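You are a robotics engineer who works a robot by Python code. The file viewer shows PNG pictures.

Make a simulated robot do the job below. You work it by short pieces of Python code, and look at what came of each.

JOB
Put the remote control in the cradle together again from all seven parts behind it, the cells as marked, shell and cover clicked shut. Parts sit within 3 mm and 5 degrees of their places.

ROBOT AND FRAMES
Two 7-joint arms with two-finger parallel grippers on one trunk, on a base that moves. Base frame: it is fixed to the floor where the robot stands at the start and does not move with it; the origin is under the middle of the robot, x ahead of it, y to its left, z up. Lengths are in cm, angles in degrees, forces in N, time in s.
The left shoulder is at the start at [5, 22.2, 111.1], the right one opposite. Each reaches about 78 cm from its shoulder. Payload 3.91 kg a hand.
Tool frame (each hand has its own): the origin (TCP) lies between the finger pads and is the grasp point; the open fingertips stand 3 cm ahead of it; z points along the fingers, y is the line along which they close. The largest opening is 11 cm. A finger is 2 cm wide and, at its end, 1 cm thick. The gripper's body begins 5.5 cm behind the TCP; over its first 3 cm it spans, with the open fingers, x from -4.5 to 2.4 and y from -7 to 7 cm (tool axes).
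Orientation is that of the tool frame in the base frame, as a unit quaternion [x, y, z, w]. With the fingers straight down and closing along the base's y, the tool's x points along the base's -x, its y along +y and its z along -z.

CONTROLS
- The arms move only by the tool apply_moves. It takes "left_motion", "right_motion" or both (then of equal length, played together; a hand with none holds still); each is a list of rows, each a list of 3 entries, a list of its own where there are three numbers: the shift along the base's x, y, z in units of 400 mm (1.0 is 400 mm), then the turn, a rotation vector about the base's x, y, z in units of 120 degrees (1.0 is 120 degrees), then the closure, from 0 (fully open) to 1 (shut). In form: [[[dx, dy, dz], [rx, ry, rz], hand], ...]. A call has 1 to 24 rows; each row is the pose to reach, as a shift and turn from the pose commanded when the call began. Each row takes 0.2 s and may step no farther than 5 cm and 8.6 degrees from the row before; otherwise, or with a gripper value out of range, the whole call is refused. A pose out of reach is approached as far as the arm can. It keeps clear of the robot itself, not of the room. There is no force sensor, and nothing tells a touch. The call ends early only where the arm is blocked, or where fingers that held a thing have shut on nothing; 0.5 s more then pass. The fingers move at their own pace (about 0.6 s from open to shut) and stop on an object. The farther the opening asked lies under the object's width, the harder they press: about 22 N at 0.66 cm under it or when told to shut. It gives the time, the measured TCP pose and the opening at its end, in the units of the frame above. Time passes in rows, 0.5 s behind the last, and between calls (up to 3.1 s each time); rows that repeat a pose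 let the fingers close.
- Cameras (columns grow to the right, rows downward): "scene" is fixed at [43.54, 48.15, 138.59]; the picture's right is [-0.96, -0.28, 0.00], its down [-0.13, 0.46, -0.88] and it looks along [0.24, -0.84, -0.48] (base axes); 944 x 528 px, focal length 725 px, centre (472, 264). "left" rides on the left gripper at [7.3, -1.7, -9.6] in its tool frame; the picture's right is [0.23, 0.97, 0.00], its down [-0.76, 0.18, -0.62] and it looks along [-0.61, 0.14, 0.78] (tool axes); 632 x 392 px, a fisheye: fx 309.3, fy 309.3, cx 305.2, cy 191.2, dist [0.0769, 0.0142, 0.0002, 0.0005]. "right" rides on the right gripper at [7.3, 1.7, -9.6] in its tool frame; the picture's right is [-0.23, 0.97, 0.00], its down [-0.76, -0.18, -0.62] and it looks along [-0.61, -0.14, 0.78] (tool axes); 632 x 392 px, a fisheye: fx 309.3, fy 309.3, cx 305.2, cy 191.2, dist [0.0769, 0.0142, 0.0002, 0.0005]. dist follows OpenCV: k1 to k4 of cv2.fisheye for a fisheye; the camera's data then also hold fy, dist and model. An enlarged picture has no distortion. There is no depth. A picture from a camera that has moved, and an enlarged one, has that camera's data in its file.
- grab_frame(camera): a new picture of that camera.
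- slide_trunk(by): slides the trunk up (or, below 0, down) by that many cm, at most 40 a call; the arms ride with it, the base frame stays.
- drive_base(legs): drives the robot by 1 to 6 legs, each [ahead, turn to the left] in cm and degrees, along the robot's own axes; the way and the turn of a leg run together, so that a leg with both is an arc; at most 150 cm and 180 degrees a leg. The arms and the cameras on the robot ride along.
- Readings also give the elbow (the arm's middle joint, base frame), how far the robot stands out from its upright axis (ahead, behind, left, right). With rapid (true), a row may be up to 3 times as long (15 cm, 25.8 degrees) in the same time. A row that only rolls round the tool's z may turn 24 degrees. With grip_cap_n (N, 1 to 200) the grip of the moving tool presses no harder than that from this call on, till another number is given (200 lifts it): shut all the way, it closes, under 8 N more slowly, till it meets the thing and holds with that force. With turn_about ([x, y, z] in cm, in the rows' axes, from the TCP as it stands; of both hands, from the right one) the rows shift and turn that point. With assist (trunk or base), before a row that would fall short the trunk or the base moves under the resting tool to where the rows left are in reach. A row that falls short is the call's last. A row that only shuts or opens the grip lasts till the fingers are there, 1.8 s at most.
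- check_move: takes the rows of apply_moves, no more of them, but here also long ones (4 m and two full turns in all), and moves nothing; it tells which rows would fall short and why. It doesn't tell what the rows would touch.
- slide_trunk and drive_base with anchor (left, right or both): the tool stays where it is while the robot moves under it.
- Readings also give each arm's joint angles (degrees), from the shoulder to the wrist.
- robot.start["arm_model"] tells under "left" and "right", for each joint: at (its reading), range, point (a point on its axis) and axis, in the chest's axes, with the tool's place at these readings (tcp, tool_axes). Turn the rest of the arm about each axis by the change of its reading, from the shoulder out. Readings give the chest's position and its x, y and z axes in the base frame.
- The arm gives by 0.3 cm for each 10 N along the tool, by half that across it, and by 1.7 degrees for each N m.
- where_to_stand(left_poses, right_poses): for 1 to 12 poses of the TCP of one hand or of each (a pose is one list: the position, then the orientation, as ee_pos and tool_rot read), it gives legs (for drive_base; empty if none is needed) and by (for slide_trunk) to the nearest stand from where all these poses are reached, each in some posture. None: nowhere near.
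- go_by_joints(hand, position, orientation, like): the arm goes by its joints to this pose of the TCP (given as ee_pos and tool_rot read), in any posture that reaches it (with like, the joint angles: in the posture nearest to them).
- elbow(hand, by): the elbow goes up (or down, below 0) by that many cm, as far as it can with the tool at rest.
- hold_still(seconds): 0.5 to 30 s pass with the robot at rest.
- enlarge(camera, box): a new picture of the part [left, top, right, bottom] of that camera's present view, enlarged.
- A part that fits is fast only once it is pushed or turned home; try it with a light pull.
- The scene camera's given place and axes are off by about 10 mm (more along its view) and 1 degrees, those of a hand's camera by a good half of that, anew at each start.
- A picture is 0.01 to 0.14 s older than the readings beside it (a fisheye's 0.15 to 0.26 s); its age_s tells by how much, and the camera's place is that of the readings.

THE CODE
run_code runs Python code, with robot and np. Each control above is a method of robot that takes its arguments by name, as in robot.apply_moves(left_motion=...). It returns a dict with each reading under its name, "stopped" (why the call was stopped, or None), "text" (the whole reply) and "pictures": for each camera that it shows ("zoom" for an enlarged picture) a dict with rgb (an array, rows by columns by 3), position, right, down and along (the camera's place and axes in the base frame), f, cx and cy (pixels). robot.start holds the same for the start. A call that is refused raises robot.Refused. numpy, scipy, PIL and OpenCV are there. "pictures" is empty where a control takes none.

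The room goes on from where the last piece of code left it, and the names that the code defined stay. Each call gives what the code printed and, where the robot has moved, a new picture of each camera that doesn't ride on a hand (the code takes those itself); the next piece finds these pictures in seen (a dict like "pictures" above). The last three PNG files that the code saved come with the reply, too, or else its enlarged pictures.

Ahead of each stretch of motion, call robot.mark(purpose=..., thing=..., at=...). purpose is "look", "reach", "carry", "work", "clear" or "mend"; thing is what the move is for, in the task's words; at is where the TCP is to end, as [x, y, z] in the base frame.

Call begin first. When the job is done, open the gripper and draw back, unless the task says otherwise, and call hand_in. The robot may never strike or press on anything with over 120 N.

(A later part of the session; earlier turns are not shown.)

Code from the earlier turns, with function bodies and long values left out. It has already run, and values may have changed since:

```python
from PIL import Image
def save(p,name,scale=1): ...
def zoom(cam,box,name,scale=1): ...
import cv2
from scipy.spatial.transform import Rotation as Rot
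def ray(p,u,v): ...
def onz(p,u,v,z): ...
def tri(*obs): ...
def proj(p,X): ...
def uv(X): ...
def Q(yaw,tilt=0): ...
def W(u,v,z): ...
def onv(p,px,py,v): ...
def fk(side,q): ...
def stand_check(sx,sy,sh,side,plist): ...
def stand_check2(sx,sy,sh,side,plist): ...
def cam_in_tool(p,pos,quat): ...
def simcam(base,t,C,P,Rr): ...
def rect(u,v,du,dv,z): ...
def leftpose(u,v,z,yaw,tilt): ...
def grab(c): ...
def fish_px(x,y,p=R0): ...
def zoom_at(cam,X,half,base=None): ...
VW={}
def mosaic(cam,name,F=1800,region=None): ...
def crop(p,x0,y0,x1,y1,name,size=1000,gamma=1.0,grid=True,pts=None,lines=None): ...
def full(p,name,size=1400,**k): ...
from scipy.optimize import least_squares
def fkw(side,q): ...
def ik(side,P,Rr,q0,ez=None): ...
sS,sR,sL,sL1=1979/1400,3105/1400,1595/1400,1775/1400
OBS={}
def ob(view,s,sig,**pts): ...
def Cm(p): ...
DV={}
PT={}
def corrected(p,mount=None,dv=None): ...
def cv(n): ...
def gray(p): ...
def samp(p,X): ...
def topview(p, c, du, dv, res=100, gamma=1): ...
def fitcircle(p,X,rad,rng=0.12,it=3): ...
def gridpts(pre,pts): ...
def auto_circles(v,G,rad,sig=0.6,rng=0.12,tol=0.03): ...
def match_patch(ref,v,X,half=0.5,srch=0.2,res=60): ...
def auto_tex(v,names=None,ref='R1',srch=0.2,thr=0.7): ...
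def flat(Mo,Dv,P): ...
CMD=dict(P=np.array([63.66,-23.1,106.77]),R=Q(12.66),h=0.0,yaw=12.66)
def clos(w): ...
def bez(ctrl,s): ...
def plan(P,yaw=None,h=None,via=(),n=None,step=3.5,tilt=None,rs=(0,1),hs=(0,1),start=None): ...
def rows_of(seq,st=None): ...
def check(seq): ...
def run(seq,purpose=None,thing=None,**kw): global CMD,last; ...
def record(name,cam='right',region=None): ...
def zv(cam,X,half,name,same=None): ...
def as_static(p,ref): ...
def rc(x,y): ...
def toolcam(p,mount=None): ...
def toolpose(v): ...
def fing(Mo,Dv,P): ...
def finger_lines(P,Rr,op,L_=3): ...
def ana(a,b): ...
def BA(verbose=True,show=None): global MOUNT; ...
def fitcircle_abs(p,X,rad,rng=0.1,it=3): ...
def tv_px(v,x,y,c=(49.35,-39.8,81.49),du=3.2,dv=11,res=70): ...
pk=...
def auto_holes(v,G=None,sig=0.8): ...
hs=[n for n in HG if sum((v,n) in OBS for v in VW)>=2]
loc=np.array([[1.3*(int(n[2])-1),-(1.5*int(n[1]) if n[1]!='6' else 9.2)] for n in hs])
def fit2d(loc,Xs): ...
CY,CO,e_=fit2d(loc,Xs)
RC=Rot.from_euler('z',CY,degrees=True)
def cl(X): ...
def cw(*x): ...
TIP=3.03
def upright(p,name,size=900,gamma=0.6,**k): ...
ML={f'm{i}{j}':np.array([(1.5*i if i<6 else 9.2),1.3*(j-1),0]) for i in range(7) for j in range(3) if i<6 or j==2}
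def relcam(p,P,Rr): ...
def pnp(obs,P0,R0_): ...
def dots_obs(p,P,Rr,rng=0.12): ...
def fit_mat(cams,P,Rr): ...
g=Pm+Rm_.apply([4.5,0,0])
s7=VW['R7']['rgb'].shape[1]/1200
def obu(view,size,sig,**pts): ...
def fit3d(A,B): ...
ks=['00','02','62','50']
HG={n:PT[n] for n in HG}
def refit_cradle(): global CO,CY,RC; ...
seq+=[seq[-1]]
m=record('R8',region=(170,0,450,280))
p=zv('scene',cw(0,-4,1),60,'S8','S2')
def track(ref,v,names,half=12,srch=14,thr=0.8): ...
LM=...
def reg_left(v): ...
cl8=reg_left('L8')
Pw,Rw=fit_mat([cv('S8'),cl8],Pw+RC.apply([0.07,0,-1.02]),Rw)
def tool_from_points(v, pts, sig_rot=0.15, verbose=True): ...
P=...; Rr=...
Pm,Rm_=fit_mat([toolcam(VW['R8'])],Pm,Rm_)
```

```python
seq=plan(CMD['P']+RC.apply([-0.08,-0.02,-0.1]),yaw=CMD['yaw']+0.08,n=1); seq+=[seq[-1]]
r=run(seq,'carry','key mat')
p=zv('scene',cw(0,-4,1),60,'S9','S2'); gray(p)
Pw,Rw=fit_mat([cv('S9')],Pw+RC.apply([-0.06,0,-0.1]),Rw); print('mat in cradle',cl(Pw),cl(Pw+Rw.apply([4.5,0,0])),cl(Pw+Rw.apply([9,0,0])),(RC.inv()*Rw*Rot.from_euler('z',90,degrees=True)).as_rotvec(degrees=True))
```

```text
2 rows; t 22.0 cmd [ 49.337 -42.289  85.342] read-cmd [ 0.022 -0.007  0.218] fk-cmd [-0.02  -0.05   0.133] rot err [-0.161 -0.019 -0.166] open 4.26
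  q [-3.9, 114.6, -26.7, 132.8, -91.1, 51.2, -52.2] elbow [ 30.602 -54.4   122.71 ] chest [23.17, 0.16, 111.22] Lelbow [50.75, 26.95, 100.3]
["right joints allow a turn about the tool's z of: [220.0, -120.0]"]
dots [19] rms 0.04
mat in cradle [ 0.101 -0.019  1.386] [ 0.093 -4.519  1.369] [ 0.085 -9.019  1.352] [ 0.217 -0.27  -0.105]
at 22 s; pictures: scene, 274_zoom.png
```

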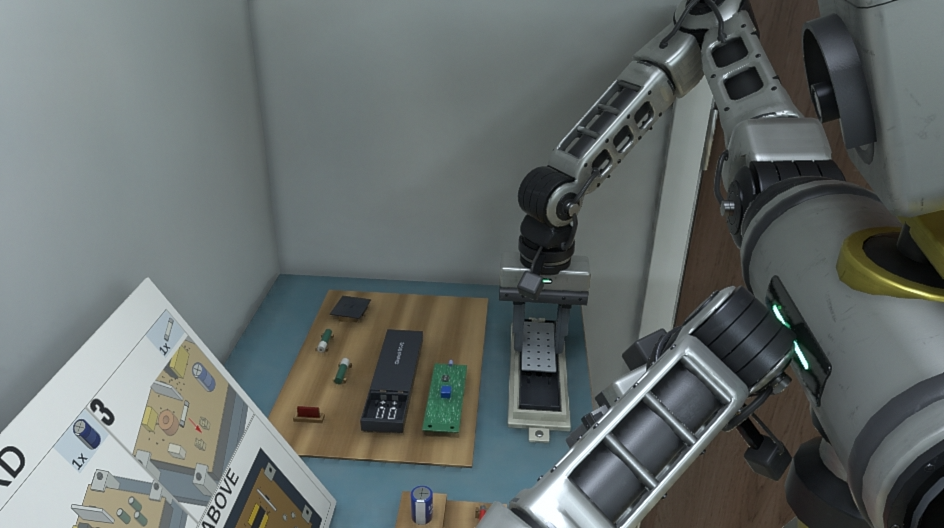

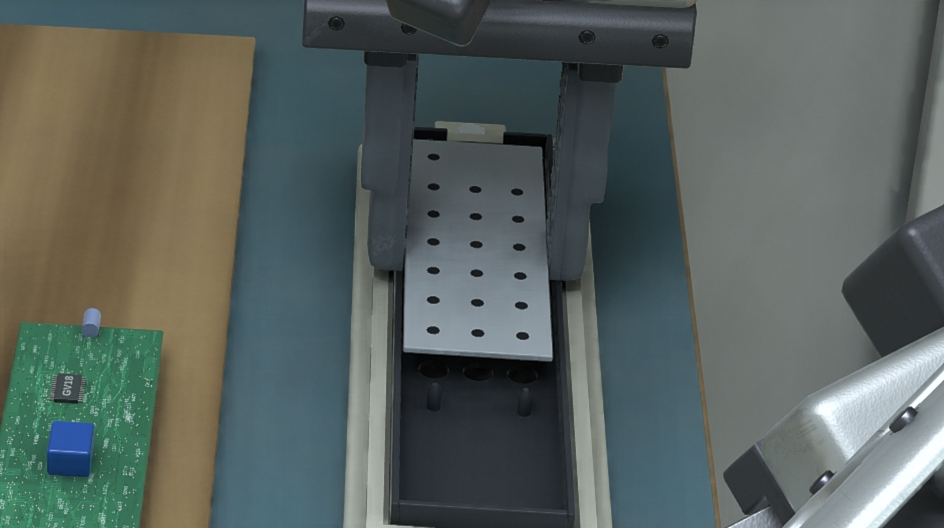

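```python
seq=plan(CMD['P']+RC.apply([-0.09,0.0,0.0]),n=1); seq+=[seq[-1]]
r=run(seq,'carry','key mat')
p=zv('scene',cw(0,-4,1),60,'S9','S2'); gray(p)
Pw,Rw=fit_mat([cv('S9')],Pw+RC.apply([-0.05,0,0]),Rw); print('mat in cradle',cl(Pw),cl(Pw+Rw.apply([4.5,0,0])),cl(Pw+Rw.apply([9,0,0])),(RC.inv()*Rw*Rot.from_euler('z',90,degrees=True)).as_rotvec(degrees=True))
p=zv('left',cw(-2,-4,1),30,'L9'); upright(p,'a.png');
```

```text
2 rows; t 22.5 cmd [ 49.247 -42.29   85.342] read-cmd [ 0.071 -0.007  0.218] fk-cmd [-0.011 -0.063  0.095] rot err [-0.071 -0.09  -0.166] open 4.26
  q [-3.8, 114.7, -27.0, 132.9, -91.2, 51.0, -52.2] elbow [ 30.602 -54.4   122.71 ] chest [23.17, 0.17, 111.22] Lelbow [50.75, 26.95, 100.3]
["right joints allow a turn about the tool's z of: [220.0, -120.0]"]
dots [19] rms 0.05
mat in cradle [ 0.061 -0.101  1.325] [ 0.054 -4.601  1.312] [ 0.048 -9.101  1.299] [ 0.163 -0.321 -0.083]
at 23 s; pictures: scene, a.png
```

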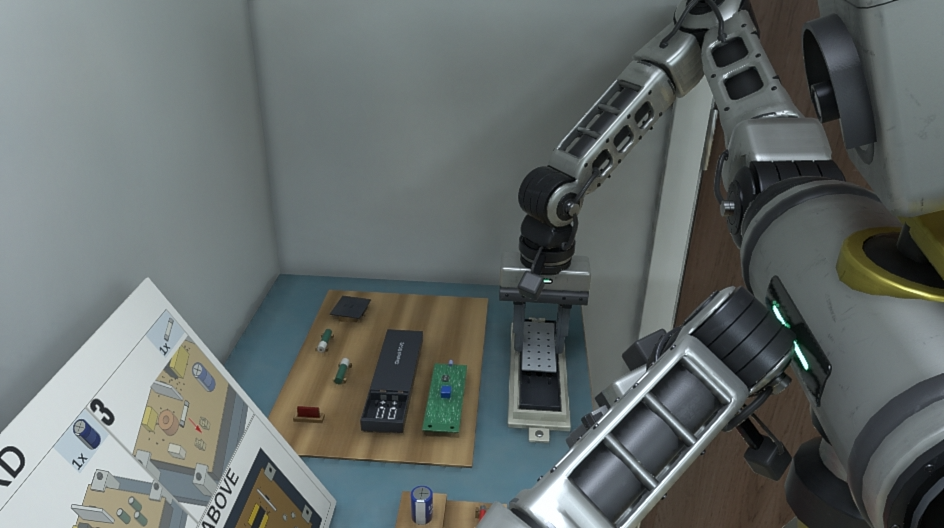

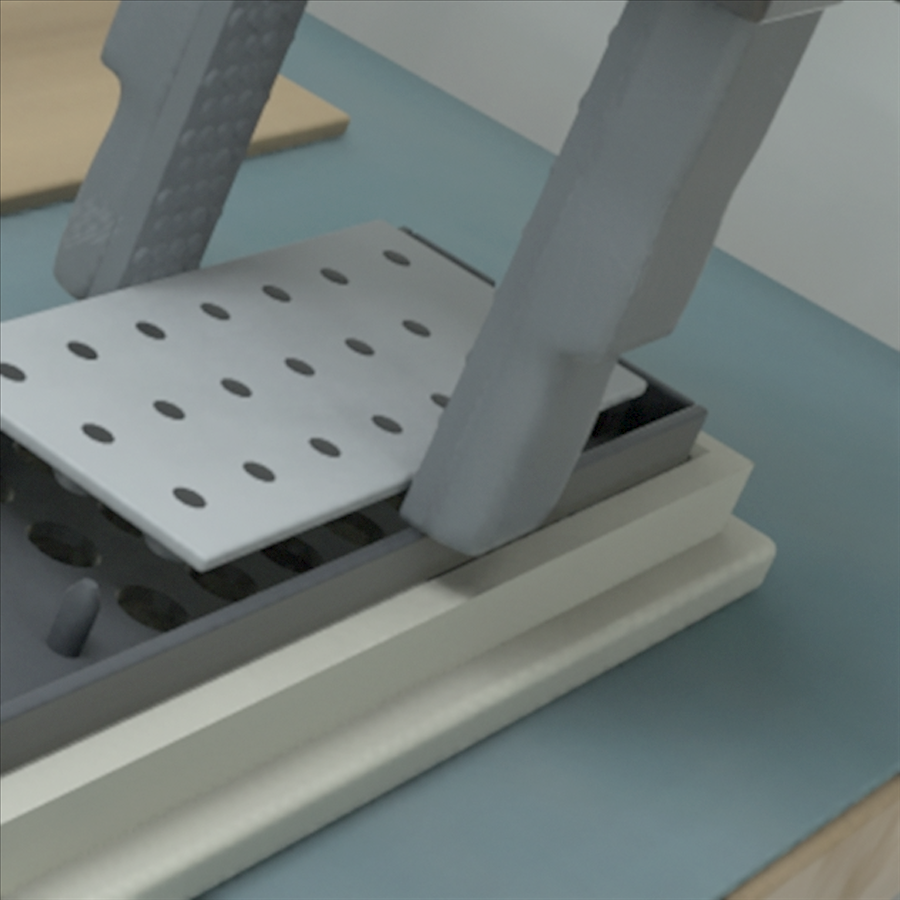

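```python
def joint_tool(v,pts,ext,sig_rot=0.25):
    # pts: (world point, px in right view); ext: (world camera, points in tool frame, px)
    tc=toolcam(VW[v]); c=VW[v].get('cmd',CMD); X=np.array([p[0] for p in pts]); o=np.array([p[1] for p in pts],float)
    def f(x):
        Rr=Rot.from_rotvec(x[3:],degrees=True)*c['R']; P=c['P']+x[:3]
        return np.concatenate([(proj(tc,Rr.inv().apply(X-P))-o).ravel()/1.5]+[(proj(p,P+Rr.apply(np.array(Xt,float)))-np.array(px)).ravel()/0.7 for p,Xt,px in ext]+[x[3:]/sig_rot,x[:3]/0.3])
    s=least_squares(f,np.zeros(6)); print('tool-cmd',RC.inv().apply(s.x[:3]),'rot',RC.inv().apply(s.x[3:]),'max res',np.abs(s.fun[:-6]).max().round(2))
    return c['P']+s.x[:3],Rot.from_rotvec(s.x[3:],degrees=True)*c['R']
R8px=dict(pinA=np.array([559.5,143])*s7,pinB=np.array([308.5,209.5])*s7,scf=np.array([687,1073])*s7)
def mat_state():
    global Pw,Rw
    m=record('R9',region=(170,0,450,280)); gray(zv('scene',cw(0,-4,1),60,'S9','S2'))
    got=track('R8','R9',R8px,half=45,srch=40,thr=0.7)
    p,Xl,px=dots_obs(cv('S9'),Pw,Rw)
    P,Rr=joint_tool('R9',[(PT[n],got[n]) for n in got],[(p,Pm+Rm_.apply(np.array(Xl,float)),px)])
    Pw,Rw=P+Rr.apply(Pm),Rr*Rm_; print(list(got),[cl(Pw+Rw.apply([x,0,0])) for x in(0,4.5,9)])
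mat_state(); full(VW['R9'],'a.png',700,gamma=0.6);
```

```text
tool-cmd [ 0.116 -0.     0.143] rot [-0.06  -0.175 -0.305] max res 1.18
['pinA', 'pinB', 'scf'] [array([0.082, 0.028, 1.413]), array([ 0.066, -4.472,  1.403]), array([ 0.051, -8.972,  1.392])]
at 23 s; pictures: a.png
```

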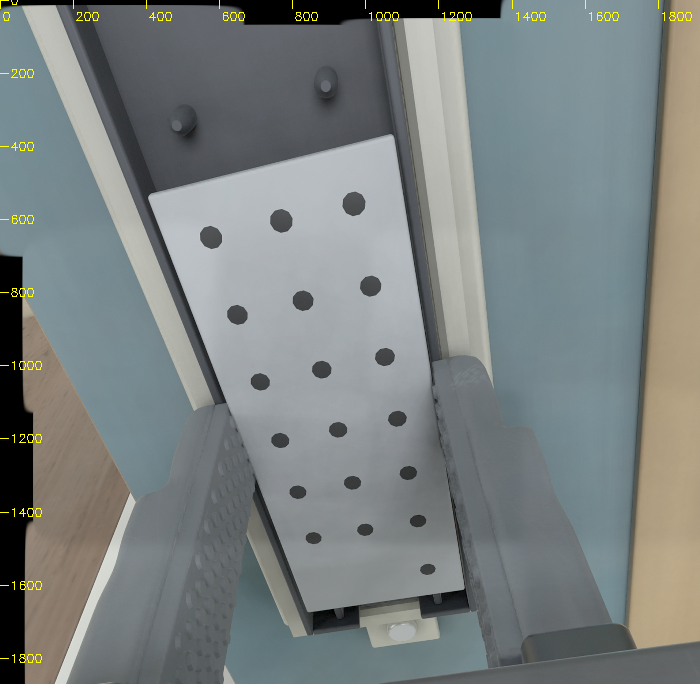

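```python
seq=plan(CMD['P']+RC.apply([-0.06,-0.01,0.02]),n=1); seq+=[seq[-1]]
r=run(seq,'carry','key mat'); mat_state(); full(VW['R9'],'a.png',700,gamma=0.6);
```

```text
2 rows; t 23.1 cmd [ 49.187 -42.301  85.362] read-cmd [-0.02   0.016  0.108] fk-cmd [-0.037 -0.072  0.098] rot err [-0.071 -0.09  -0.238] open 4.26
  q [-3.7, 114.9, -27.2, 133.0, -91.1, 50.9, -52.2] elbow [ 30.145 -54.433 122.51 ] chest [23.18, 0.16, 111.21] Lelbow [50.75, 26.95, 100.3]
["right joints allow a turn about the tool's z of: [220.0, -120.0]"]
tool-cmd [0.141 0.008 0.123] rot [-0.051 -0.253 -0.418] max res 2.0
['pinA', 'pinB', 'scf'] [array([0.059, 0.027, 1.414]), array([ 0.035, -4.473,  1.403]), array([ 0.01 , -8.973,  1.392])]
at 23 s; pictures: scene, a.png
```

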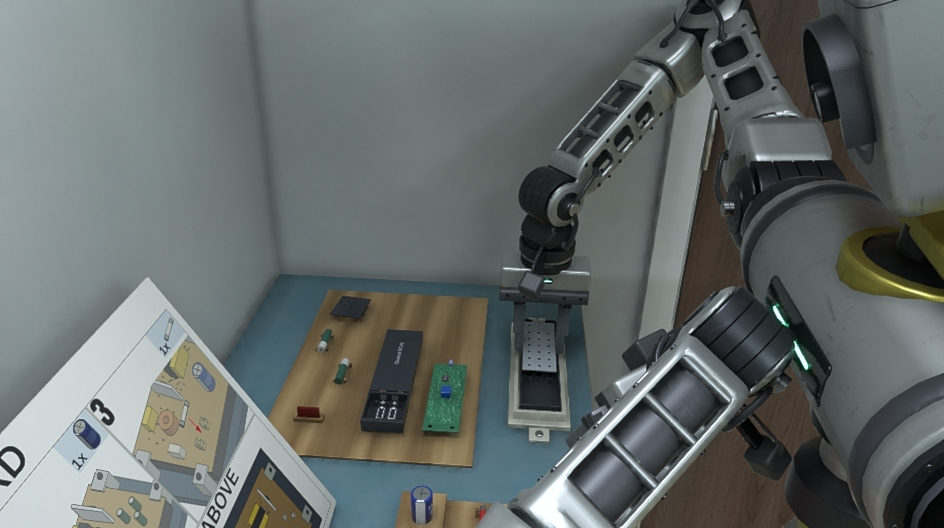

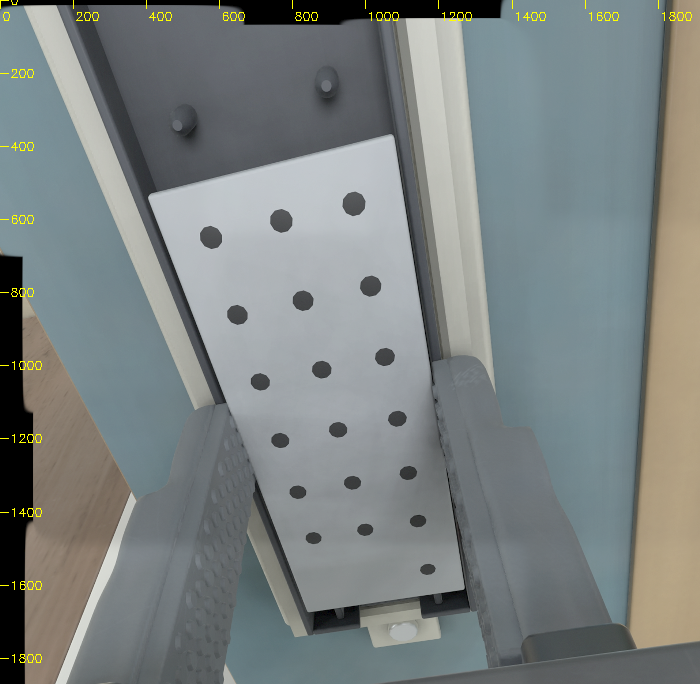

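```python
r=run([dict(CMD,h=clos(5.0))],'clear','key mat')
m=record('R10',region=(170,0,450,280)); full(m,'b.png',1100,gamma=0.6); gray(m)
p=zv('left',cw(0,-3,1),55,'L10'); upright(p,'a.png'); gray(zv('scene',cw(0,-4,1),60,'S10','S2'))
try:
    Pw,Rw=fit_mat([cv('S10')],cw(0.03,0,0.17),RC*Rot.from_euler('z',-90,degrees=True)); print([cl(Pw+Rw.apply([x,0,0])) for x in(0,4.5,9)])
except Exception as e: print(e)
```

```text
1 rows; t 23.7 cmd [ 49.187 -42.301  85.362] read-cmd [-0.042  0.011  0.108] fk-cmd [-0.006 -0.089  0.131] rot err [-0.053 -0.251 -0.238] open 4.93
  q [-3.5, 115.0, -27.4, 133.1, -91.3, 50.7, -52.1] elbow [ 30.145 -54.433 122.51 ] chest [23.18, 0.17, 111.21] Lelbow [50.75, 26.95, 100.3]
["right joints allow a turn about the tool's z of: [220.0, -120.0]"]
dots [19] rms 0.04
[array([-0.122, -0.081,  0.172]), array([-0.107, -4.58 ,  0.17 ]), array([-0.091, -9.08 ,  0.168])]
at 24 s; pictures: scene, b.png, a.png
```

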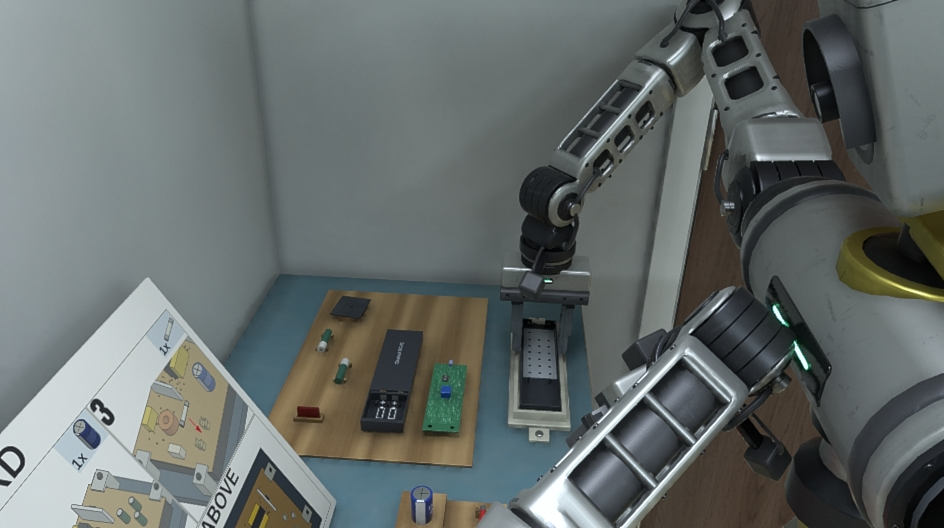

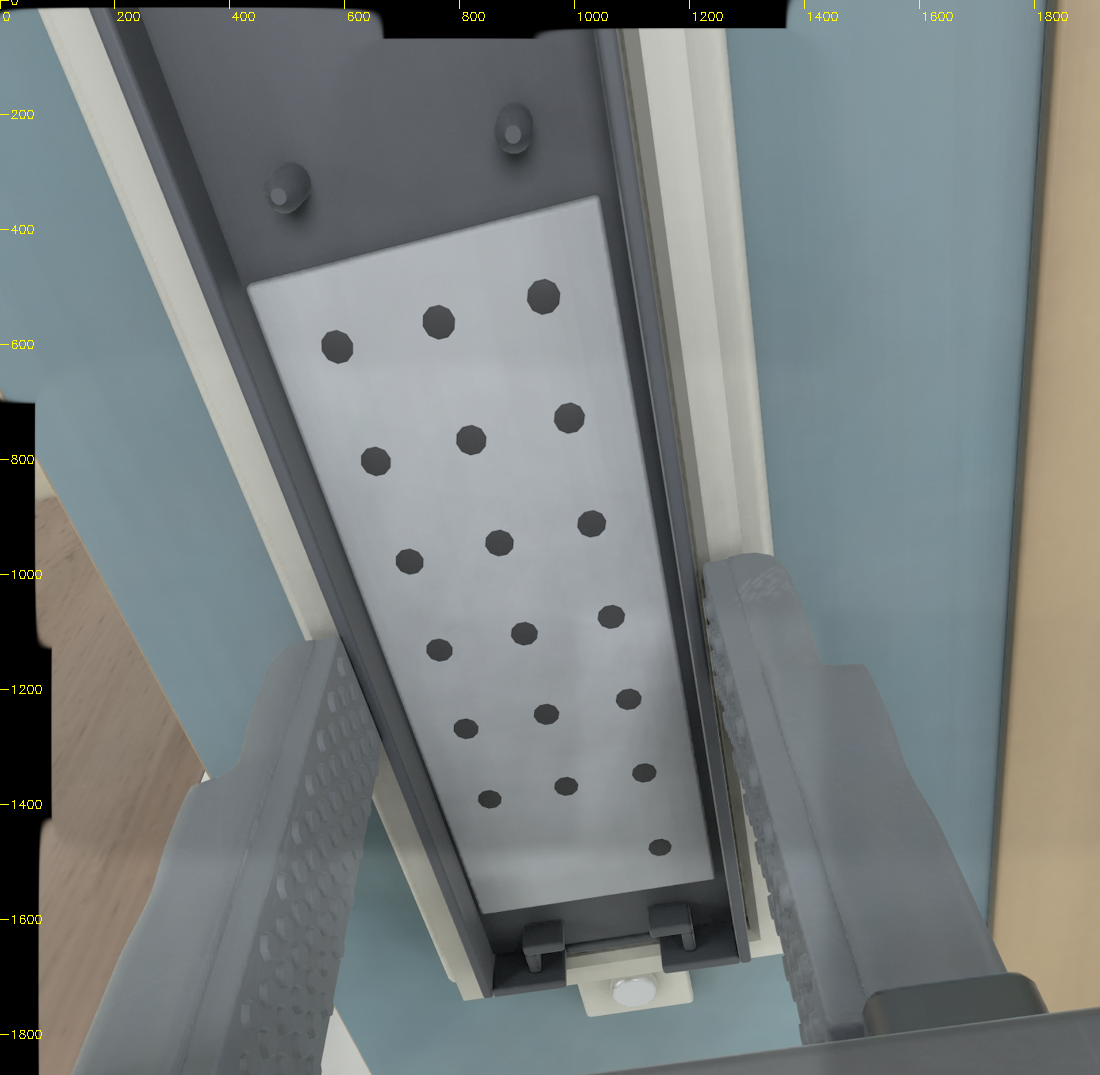

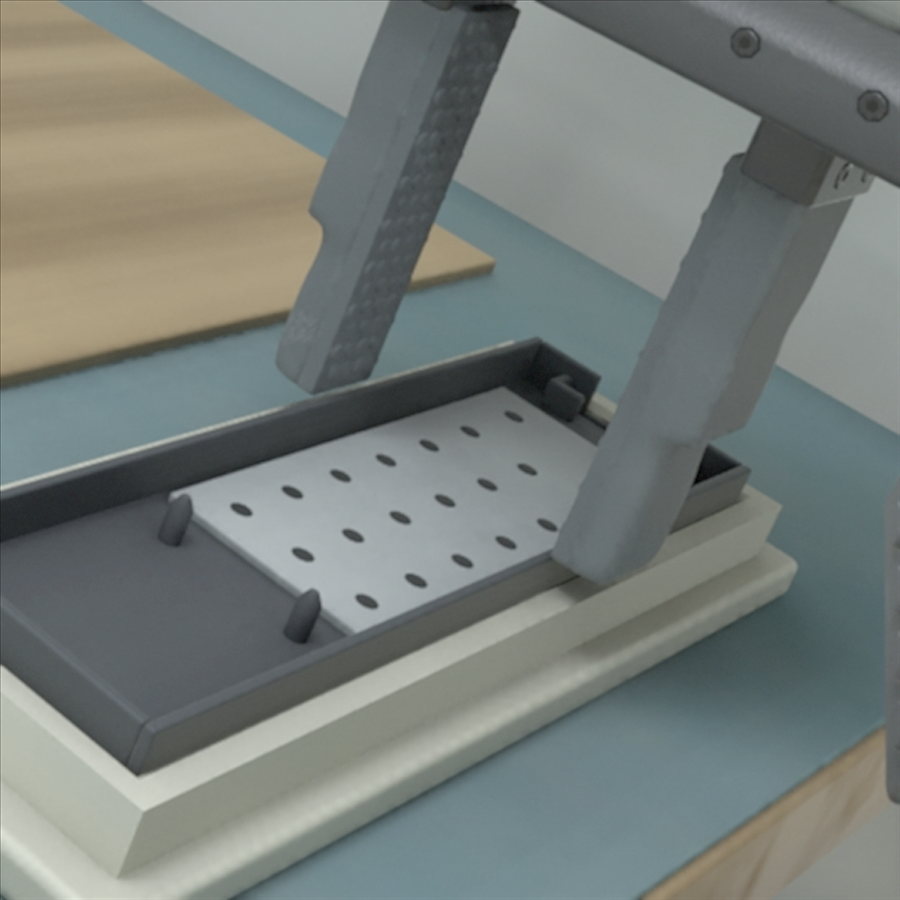

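```python
s10=VW['R10']['rgb'].shape[1]/1100
ob('R10',s10,1.5,k00=(337,347),k02=(543.5,297),k62=(660,847),k50=(490,799),pinA=(513,134),pinB=(278,196))
obu('L10',900,1.5,k00=(366,601),k02=(240,509),k62=(513,416),crB=(144,809),pinA=(186,496),pinB=(314,592))
KG={'k'+k[1:]:Pw+Rw.apply(X) for k,X in ML.items()}
auto_circles('S10',KG,0.195); BA(False)
for v in['R10','L10']: auto_circles(v,KG,0.195)
def flat2(Mo,Dv,P):
    z=np.array([P[n][2] for n in P if n[0]=='k' and len(n)==3])
    return np.r_[(z-z.mean())/0.01,(np.linalg.norm(P['m62']-P['m02'])-9.2)/0.01,(np.linalg.norm(P['k62']-P['k02'])-9.2)/0.01]
EXTRA=[flat,fing,flat2]; BA(show=['R10','L10','S10']); refit_cradle(); KG={n:PT[n] for n in KG}
print(cl(PT['k01']),cl(PT['k51']),cl(PT['pinA']),cl(PT['pinB']))
P,Rr=toolpose('R10'); print(RC.inv().apply(P-CMD['P']),cl(P))
def crect(a0,a1,b0,b1,z): return np.array([cw(a0,b0,z),cw(a1,b0,z),cw(a1,b1,z),cw(a0,b1,z)])
lines=[crect(-1.4,1.4,-11.0,-11.55,0.58),crect(-2.5,2.5,7.25,-11.75,0.88)]
def around(v,X,half,name=None,size=700,gamma=0.5,lines=(),pts=None,cam=None,flip=False,asp=1.0):
    p=cam or cv(v); c=proj(p,X)[0]; h=half*p['f']/((X-p['position'])@p['along'])
    box=(c[0]-h,c[1]-h*asp,c[0]+h,c[1]+h*asp)
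    im=crop(p,*box,None,size,gamma=gamma,grid=not flip,lines=[proj(p,l) for l in lines],pts=None if pts is None else proj(p,pts))
    im=cv2.resize(im,(size,int(size*asp)))
    if flip: im=im[::-1,::-1].copy()
    if name: Image.fromarray(im).save(name)
    return im
X=cw(0,-11.3,0.5)
ims=[around(v,X,2.8,lines=lines,size=760,asp=0.8) for v in['R10','S2','R1','L2']]
Image.fromarray(np.vstack([np.hstack(ims[:2]),np.hstack(ims[2:])])).save('a.png')
Xw=(PT['w0']+PT['w1'])/2-[0,0,0.7]
ims=[around(v,Xw,2.3,size=520,gamma=0.7) for v in['S2','R1','L1']]; Image.fromarray(np.hstack(ims)).save('b.png')
```

```text
S10 k00 19 [0.186 0.005]
R10 k00 19 [0.198 0.003]
L10 k00 18 [0.19  0.007]
L10 21 med px 0.30 max 1.9 pinB dv [ 0.011  0.019  0.015 -0.016  0.018 -0.009]
R10 21 med px 0.09 max 7.7 pinB dv [ 0.106 -0.015 -0.002  0.004 -0.009 -0.041]
S10 19 med px 0.23 max 0.4 k02 dv [ 0.002  0.001  0.001 -0.001  0.007  0.005]
scene [-0.233 -0.047 -0.259 -0.17  -0.157 -1.467] sd [0.166 0.132 0.133 0.081 0.105 0.089]
left [-0.061  0.409 -0.02  -0.351 -0.321 -0.185] sd [0.082 0.084 0.078 0.078 0.095 0.077]
right [-0.008 -0.519 -0.078  0.474 -0.064 -0.353] sd [0.027 0.023 0.027 0.082 0.091 0.076]
cradle 12.996108345033573 [ 49.226 -37.793  81.516] 0.014960621991997769
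[-0.111  0.007  0.233] [-0.09  -7.492  0.231] [1.282 1.783 0.833] [-1.305  1.781  0.815]
[0.089 0.022 0.125] [ 0.003 -4.484  3.971]
at 24 s; pictures: a.png, b.png
```

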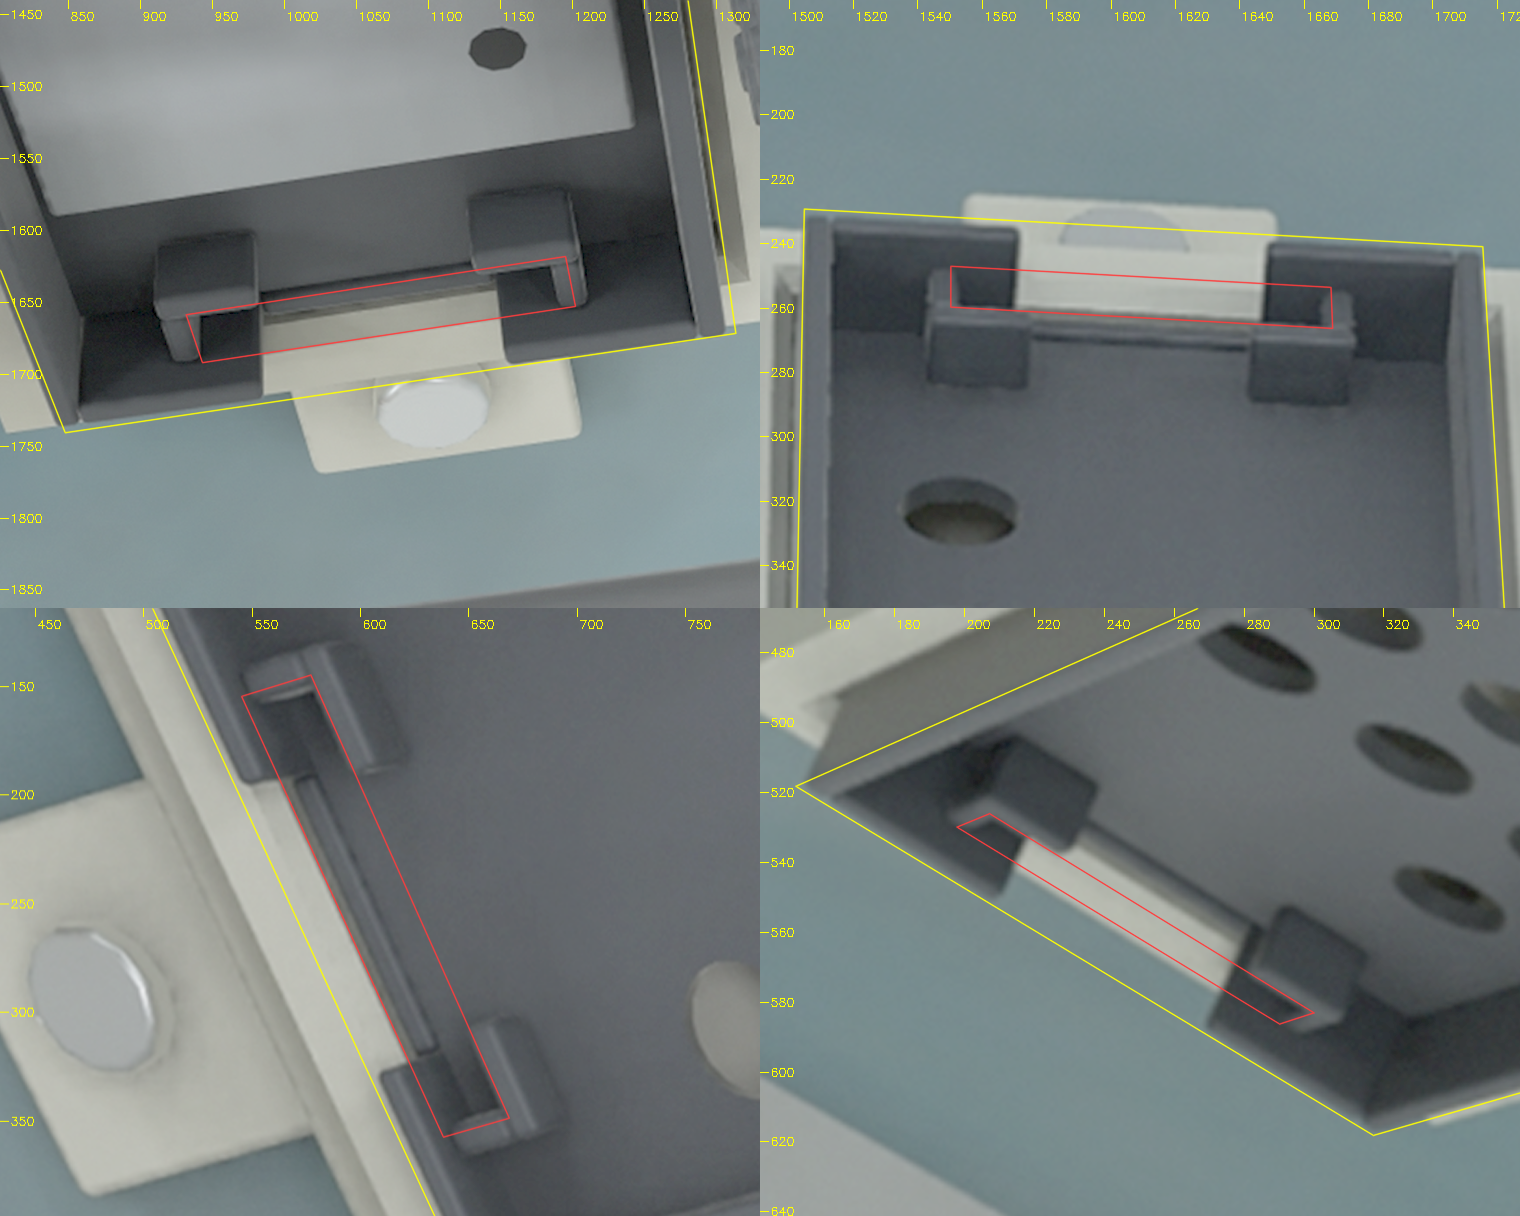

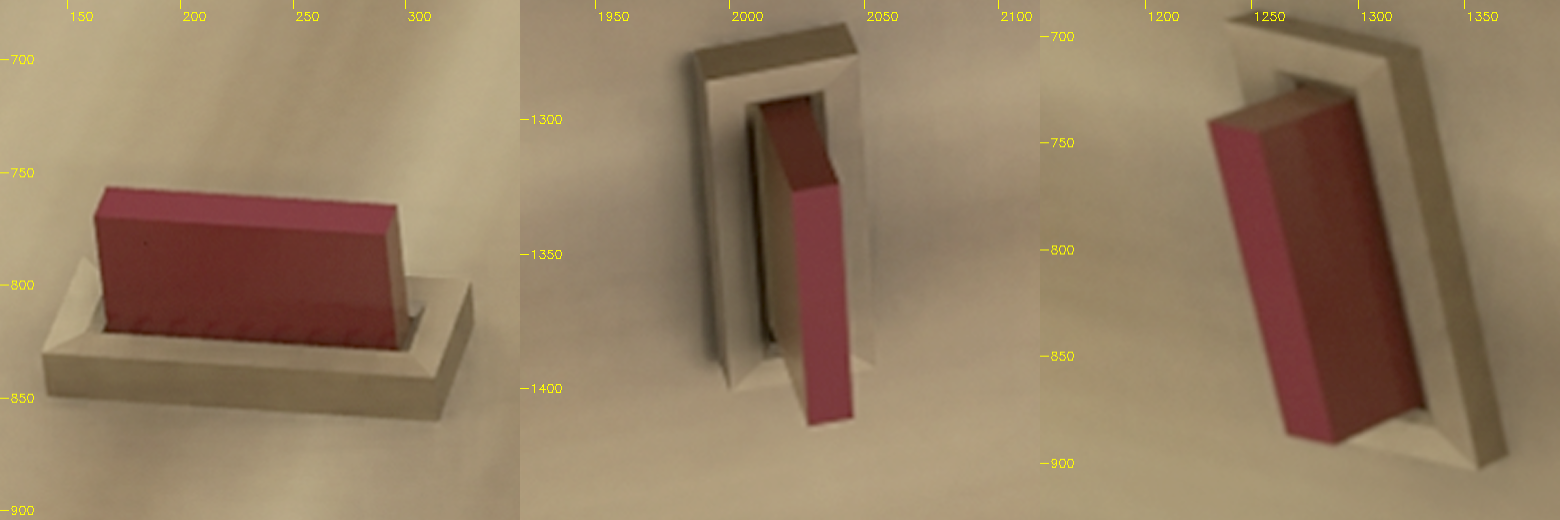

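```python
for v in['R10','L10']:
    for n in['pinA','pinB']: OBS[(v,n+'2')]=OBS.pop((v,n))
m=mosaic('scene','S11',region=(495,305,590,450)); m['same']='S2'
names={n:np.array(OBS[('S2',n)][:2]) for n in['pinA','pinB','rimA','rimB','gdA','gdB','scn']}
got=track('S2','S11',names,half=10,srch=8,thr=0.5)
for n in got:
    print(n,cl(onz(cv('S11'),*got[n],PT[n][2]))-cl(onz(cv('S2'),*names[n],PT[n][2])))
for n in['pinA','pinB']: OBS[('S11',n+'2')]=tuple(got[n])+(1.5,)
g=track('R7','R10',dict(scf=np.array(OBS[('R7','scf')][:2])),half=40,srch=80,thr=0.3); print(g, np.array([634,992])*s10)
ob('R10',s10,3,scf=(634,992))
BA(show=['R10','L10','S10','S11']); refit_cradle(); KG={n:PT[n] for n in KG}
print(cl(PT['k01']),cl(PT['k51']),cl(PT['pinA2']),cl(PT['pinB2']))
def ctop(p,z,a=3.3,b0=8.3,b1=-12.6,res=70,gamma=0.5):
    bs=np.arange(b0,b1,-1/res); as_=np.arange(a,-a,-1/res)
    X=CO+RC.apply(np.stack(np.broadcast_arrays(as_[:,None],bs[None,:],z),-1).reshape(-1,3)); px=proj(p,X).reshape(len(as_),len(bs),2).astype(np.float32)
    return (255*(cv2.remap(p['rgb'],px[...,0],px[...,1],cv2.INTER_CUBIC)/255.)**gamma).astype(np.uint8)
ims=[]
for v in['R10','S11','R1']:
    im=ctop(cv(v),0.55,2.7,-10.2,-12.6,180,0.45).copy()
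    for a_ in(-1.4,0,1.4): y=int((2.7-a_)*180); cv2.line(im,(0,y),(im.shape[1],y),(255,0,0),1)
    for b_ in(-11.0,-11.5): x=int((-10.2-b_)*180); cv2.line(im,(x,0),(x,im.shape[0]),(255,255,0),1)
    ims.append(im)
Image.fromarray(np.hstack(ims)).save('a.png')
def apx(v,X,half,size,x,y,asp=1.0,cam=None):
    p=cam or cv(v); c=proj(p,X)[0]; h=half*p['f']/((X-p['position'])@p['along']); return (c[0]-h+x*2*h/size,c[1]-h*asp+y*2*h/size)
wp={'wa':dict(S2=(397,205),R1=(792-520,191),L1=(1209-1040,121)),'wb':dict(S2=(107,187),R1=(808-520,425),L1=(1286-1040,434)),'wc':dict(S2=(95,216),R1=(854-520,418),L1=(1335-1040,445)),'wd':dict(S2=(387,235),R1=(839-520,183),L1=(1258-1040,134)),
    'hb1':dict(S2=(440,420),R1=(846-520,23),L1=(1420-1040,48)),'ht1':dict(S2=(437,378),R1=(858-520,53),L1=(1388-1040,59))}
WP={}
for n,d in wp.items():
    X,e=tri(*[(cv(v),)+apx(v,Xw,2.3,520,*xy) for v,xy in d.items()]); WP[n]=X; print(n,uv(X),e)
```

```text
pinB [-0.004 -0.135 -0.   ]
rimA [-0.046 -0.06   0.   ]
gdA [-0.055 -0.083  0.   ]
gdB [-0.066 -0.023  0.   ]
scn [0.022 0.007 0.   ]
Traceback (most recent call last):
  File "code44", line 9, in <module>
    for n in['pinA','pinB']: OBS[('S11',n+'2')]=tuple(got[n])+(1.5,)
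                                                      ~~~^^^
KeyError: 'pinA'
at 24 s; pictures: 349_zoom.png, 350_zoom.png
```

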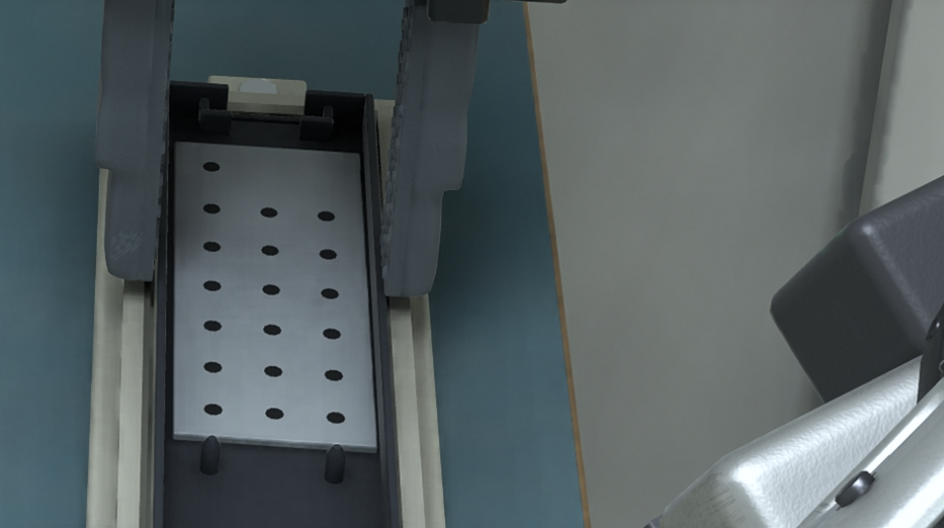

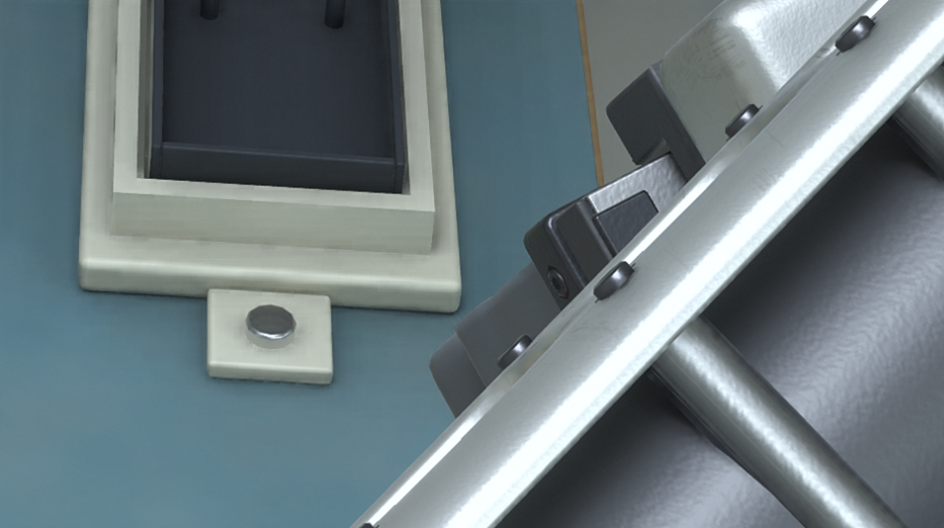

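```python
ob('R10',s10,3,scf=(634,992))
BA(show=['R10','L10','S10','S11']); refit_cradle(); KG={n:PT[n] for n in KG}
print(cl(PT['k01']),cl(PT['k51']),cl(PT['pinA2']),cl(PT['pinB2']))
def ctop(p,z,a=3.3,b0=8.3,b1=-12.6,res=70,gamma=0.5):
    bs=np.arange(b0,b1,-1/res); as_=np.arange(a,-a,-1/res)
    X=CO+RC.apply(np.stack(np.broadcast_arrays(as_[:,None],bs[None,:],z),-1).reshape(-1,3)); px=proj(p,X).reshape(len(as_),len(bs),2).astype(np.float32)
    return (255*(cv2.remap(p['rgb'],px[...,0],px[...,1],cv2.INTER_CUBIC)/255.)**gamma).astype(np.uint8)
ims=[]
for v in['R10','S11','R1']:
    im=ctop(cv(v),0.55,2.7,-10.2,-12.6,180,0.45).copy()
    for a_ in(-1.4,0,1.4): y=int((2.7-a_)*180); cv2.line(im,(0,y),(im.shape[1],y),(255,0,0),1)
    for b_ in(-11.0,-11.5): x=int((-10.2-b_)*180); cv2.line(im,(x,0),(x,im.shape[0]),(255,255,0),1)
    ims.append(im)
Image.fromarray(np.hstack(ims)).save('a.png')
def apx(v,X,half,size,x,y,asp=1.0,cam=None):
    p=cam or cv(v); c=proj(p,X)[0]; h=half*p['f']/((X-p['position'])@p['along']); return (c[0]-h+x*2*h/size,c[1]-h*asp+y*2*h/size)
wp={'wa':dict(S2=(397,205),R1=(792-520,191),L1=(1209-1040,121)),'wb':dict(S2=(107,187),R1=(808-520,425),L1=(1286-1040,434)),'wc':dict(S2=(95,216),R1=(854-520,418),L1=(1335-1040,445)),'wd':dict(S2=(387,235),R1=(839-520,183),L1=(1258-1040,134)),
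    'hb1':dict(S2=(440,420),R1=(846-520,23),L1=(1420-1040,48)),'ht1':dict(S2=(437,378),R1=(858-520,53),L1=(1388-1040,59))}
WP={}
for n,d in wp.items():
    X,e=tri(*[(cv(v),)+apx(v,Xw,2.3,520,*xy) for v,xy in d.items()]); WP[n]=X; print(n,uv(X),e)
```

```text
L10 21 med px 0.24 max 0.8 crB dv [ 0.004 -0.     0.007 -0.018  0.018  0.   ]
R10 22 med px 0.06 max 0.4 scf dv [ 0.095 -0.023 -0.007  0.01  -0.015 -0.003]
S10 19 med px 0.18 max 0.4 k02 dv [ 0.003  0.002  0.001 -0.001  0.007  0.005]
scene [-0.301 -0.066 -0.287 -0.185 -0.123 -1.499] sd [0.167 0.132 0.133 0.081 0.105 0.089]
left [-0.066  0.405 -0.024 -0.348 -0.305 -0.189] sd [0.081 0.084 0.078 0.078 0.095 0.077]
right [-0.024 -0.507 -0.077  0.519 -0.01  -0.329] sd [0.027 0.023 0.027 0.082 0.092 0.077]
cradle 12.989739886814132 [ 49.225 -37.782  81.518] 0.015383029271002435
[-0.121 -0.01   0.222] [-0.092 -7.51   0.22 ] [1.241 1.774 0.85 ] [-1.363  1.773  0.813]
wa [ 75.322 -27.952  81.994] [0.001 0.003 0.004]
wb [ 77.908 -27.93   82.002] [0.01  0.007 0.011]
wc [ 77.902 -27.527  82.01 ] [0.01  0.012 0.007]
wd [ 75.317 -27.559  81.998] [0.016 0.005 0.011]
hb1 [ 74.854 -27.103  80.332] [0.014 0.009 0.006]
ht1 [ 74.851 -27.106  80.805] [0.018 0.013 0.008]
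at 24 s; pictures: a.png
```

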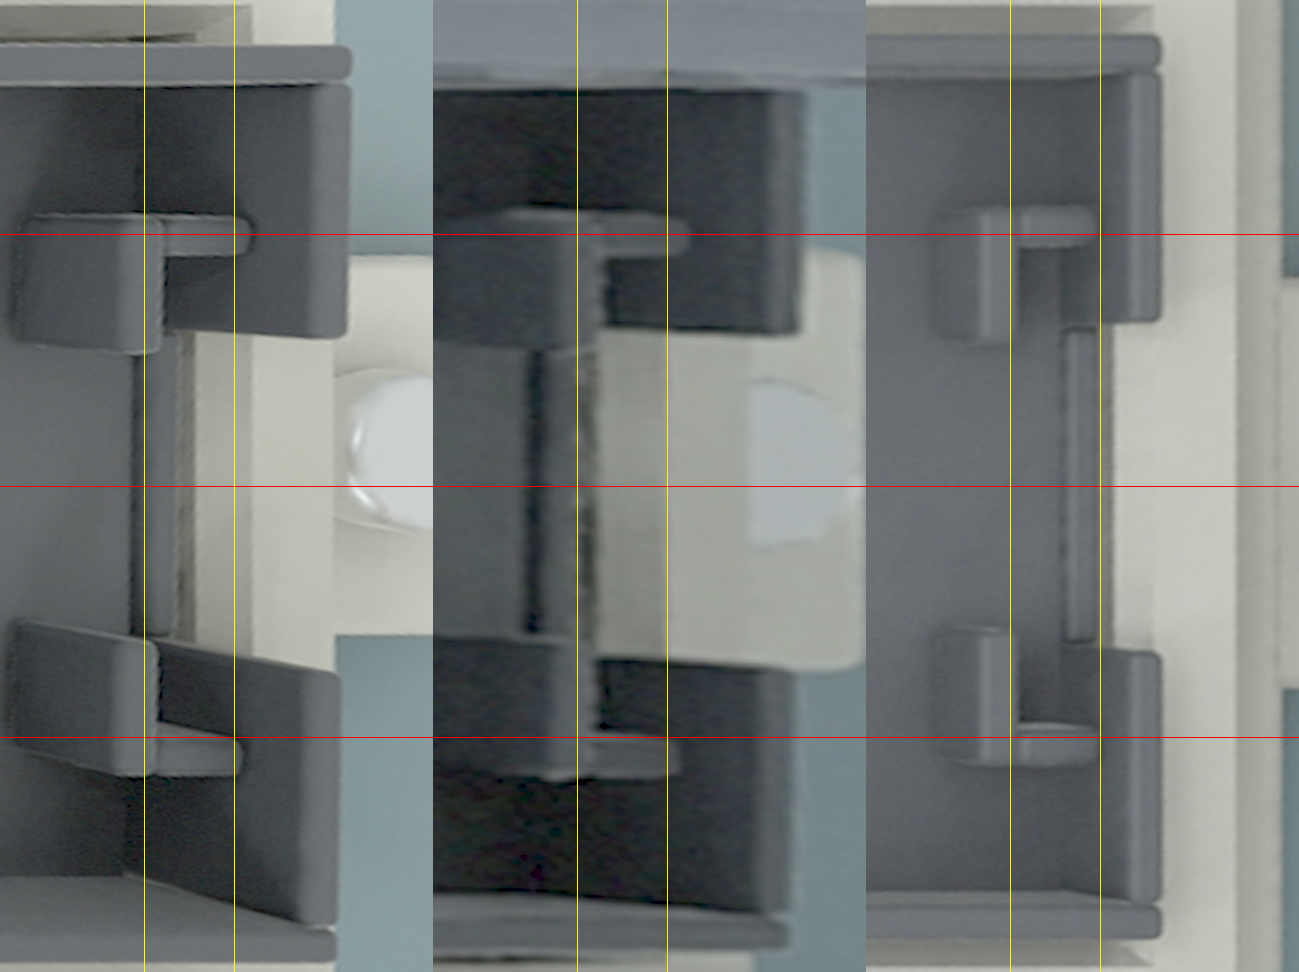

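```python
WC=np.mean([WP[k] for k in['wa','wb','wc','wd']],0); print(uv(WC))
OFF=W(-0.03,-0.04,-0.03)
tgt=WC+[0,0,TIP+1.2]-OFF
seq=plan(tgt,yaw=13.0,h=clos(2.0),via=[CMD['P']+[0,0,8],tgt+[0,0,7]],step=3.8,rs=(0.1,0.95),hs=(0.3,0.8))
r=run(seq,'reach','red window'); r=robot.hold_still(seconds=0.5)
m=record('R11',region=(200,0,440,250)); full(m,'a.png',1100,gamma=0.6)
p=zv('scene',WC,44,'S12','S2'); full(p,'b.png',1400,gamma=0.7);
```

```text
[ 76.612 -27.742  82.001]
NOT RUN: right hand would fall short: row 13, 14, 15 (row 13: joint 1, 2 at its end (1 is at the shoulder); short by 0.6 cm and 2.0 degrees; another posture of the arm reaches the last pose; with assist the robot looks for a place from which the rows are in reach)
at 24 s; pictures: scene, a.png, b.png
```

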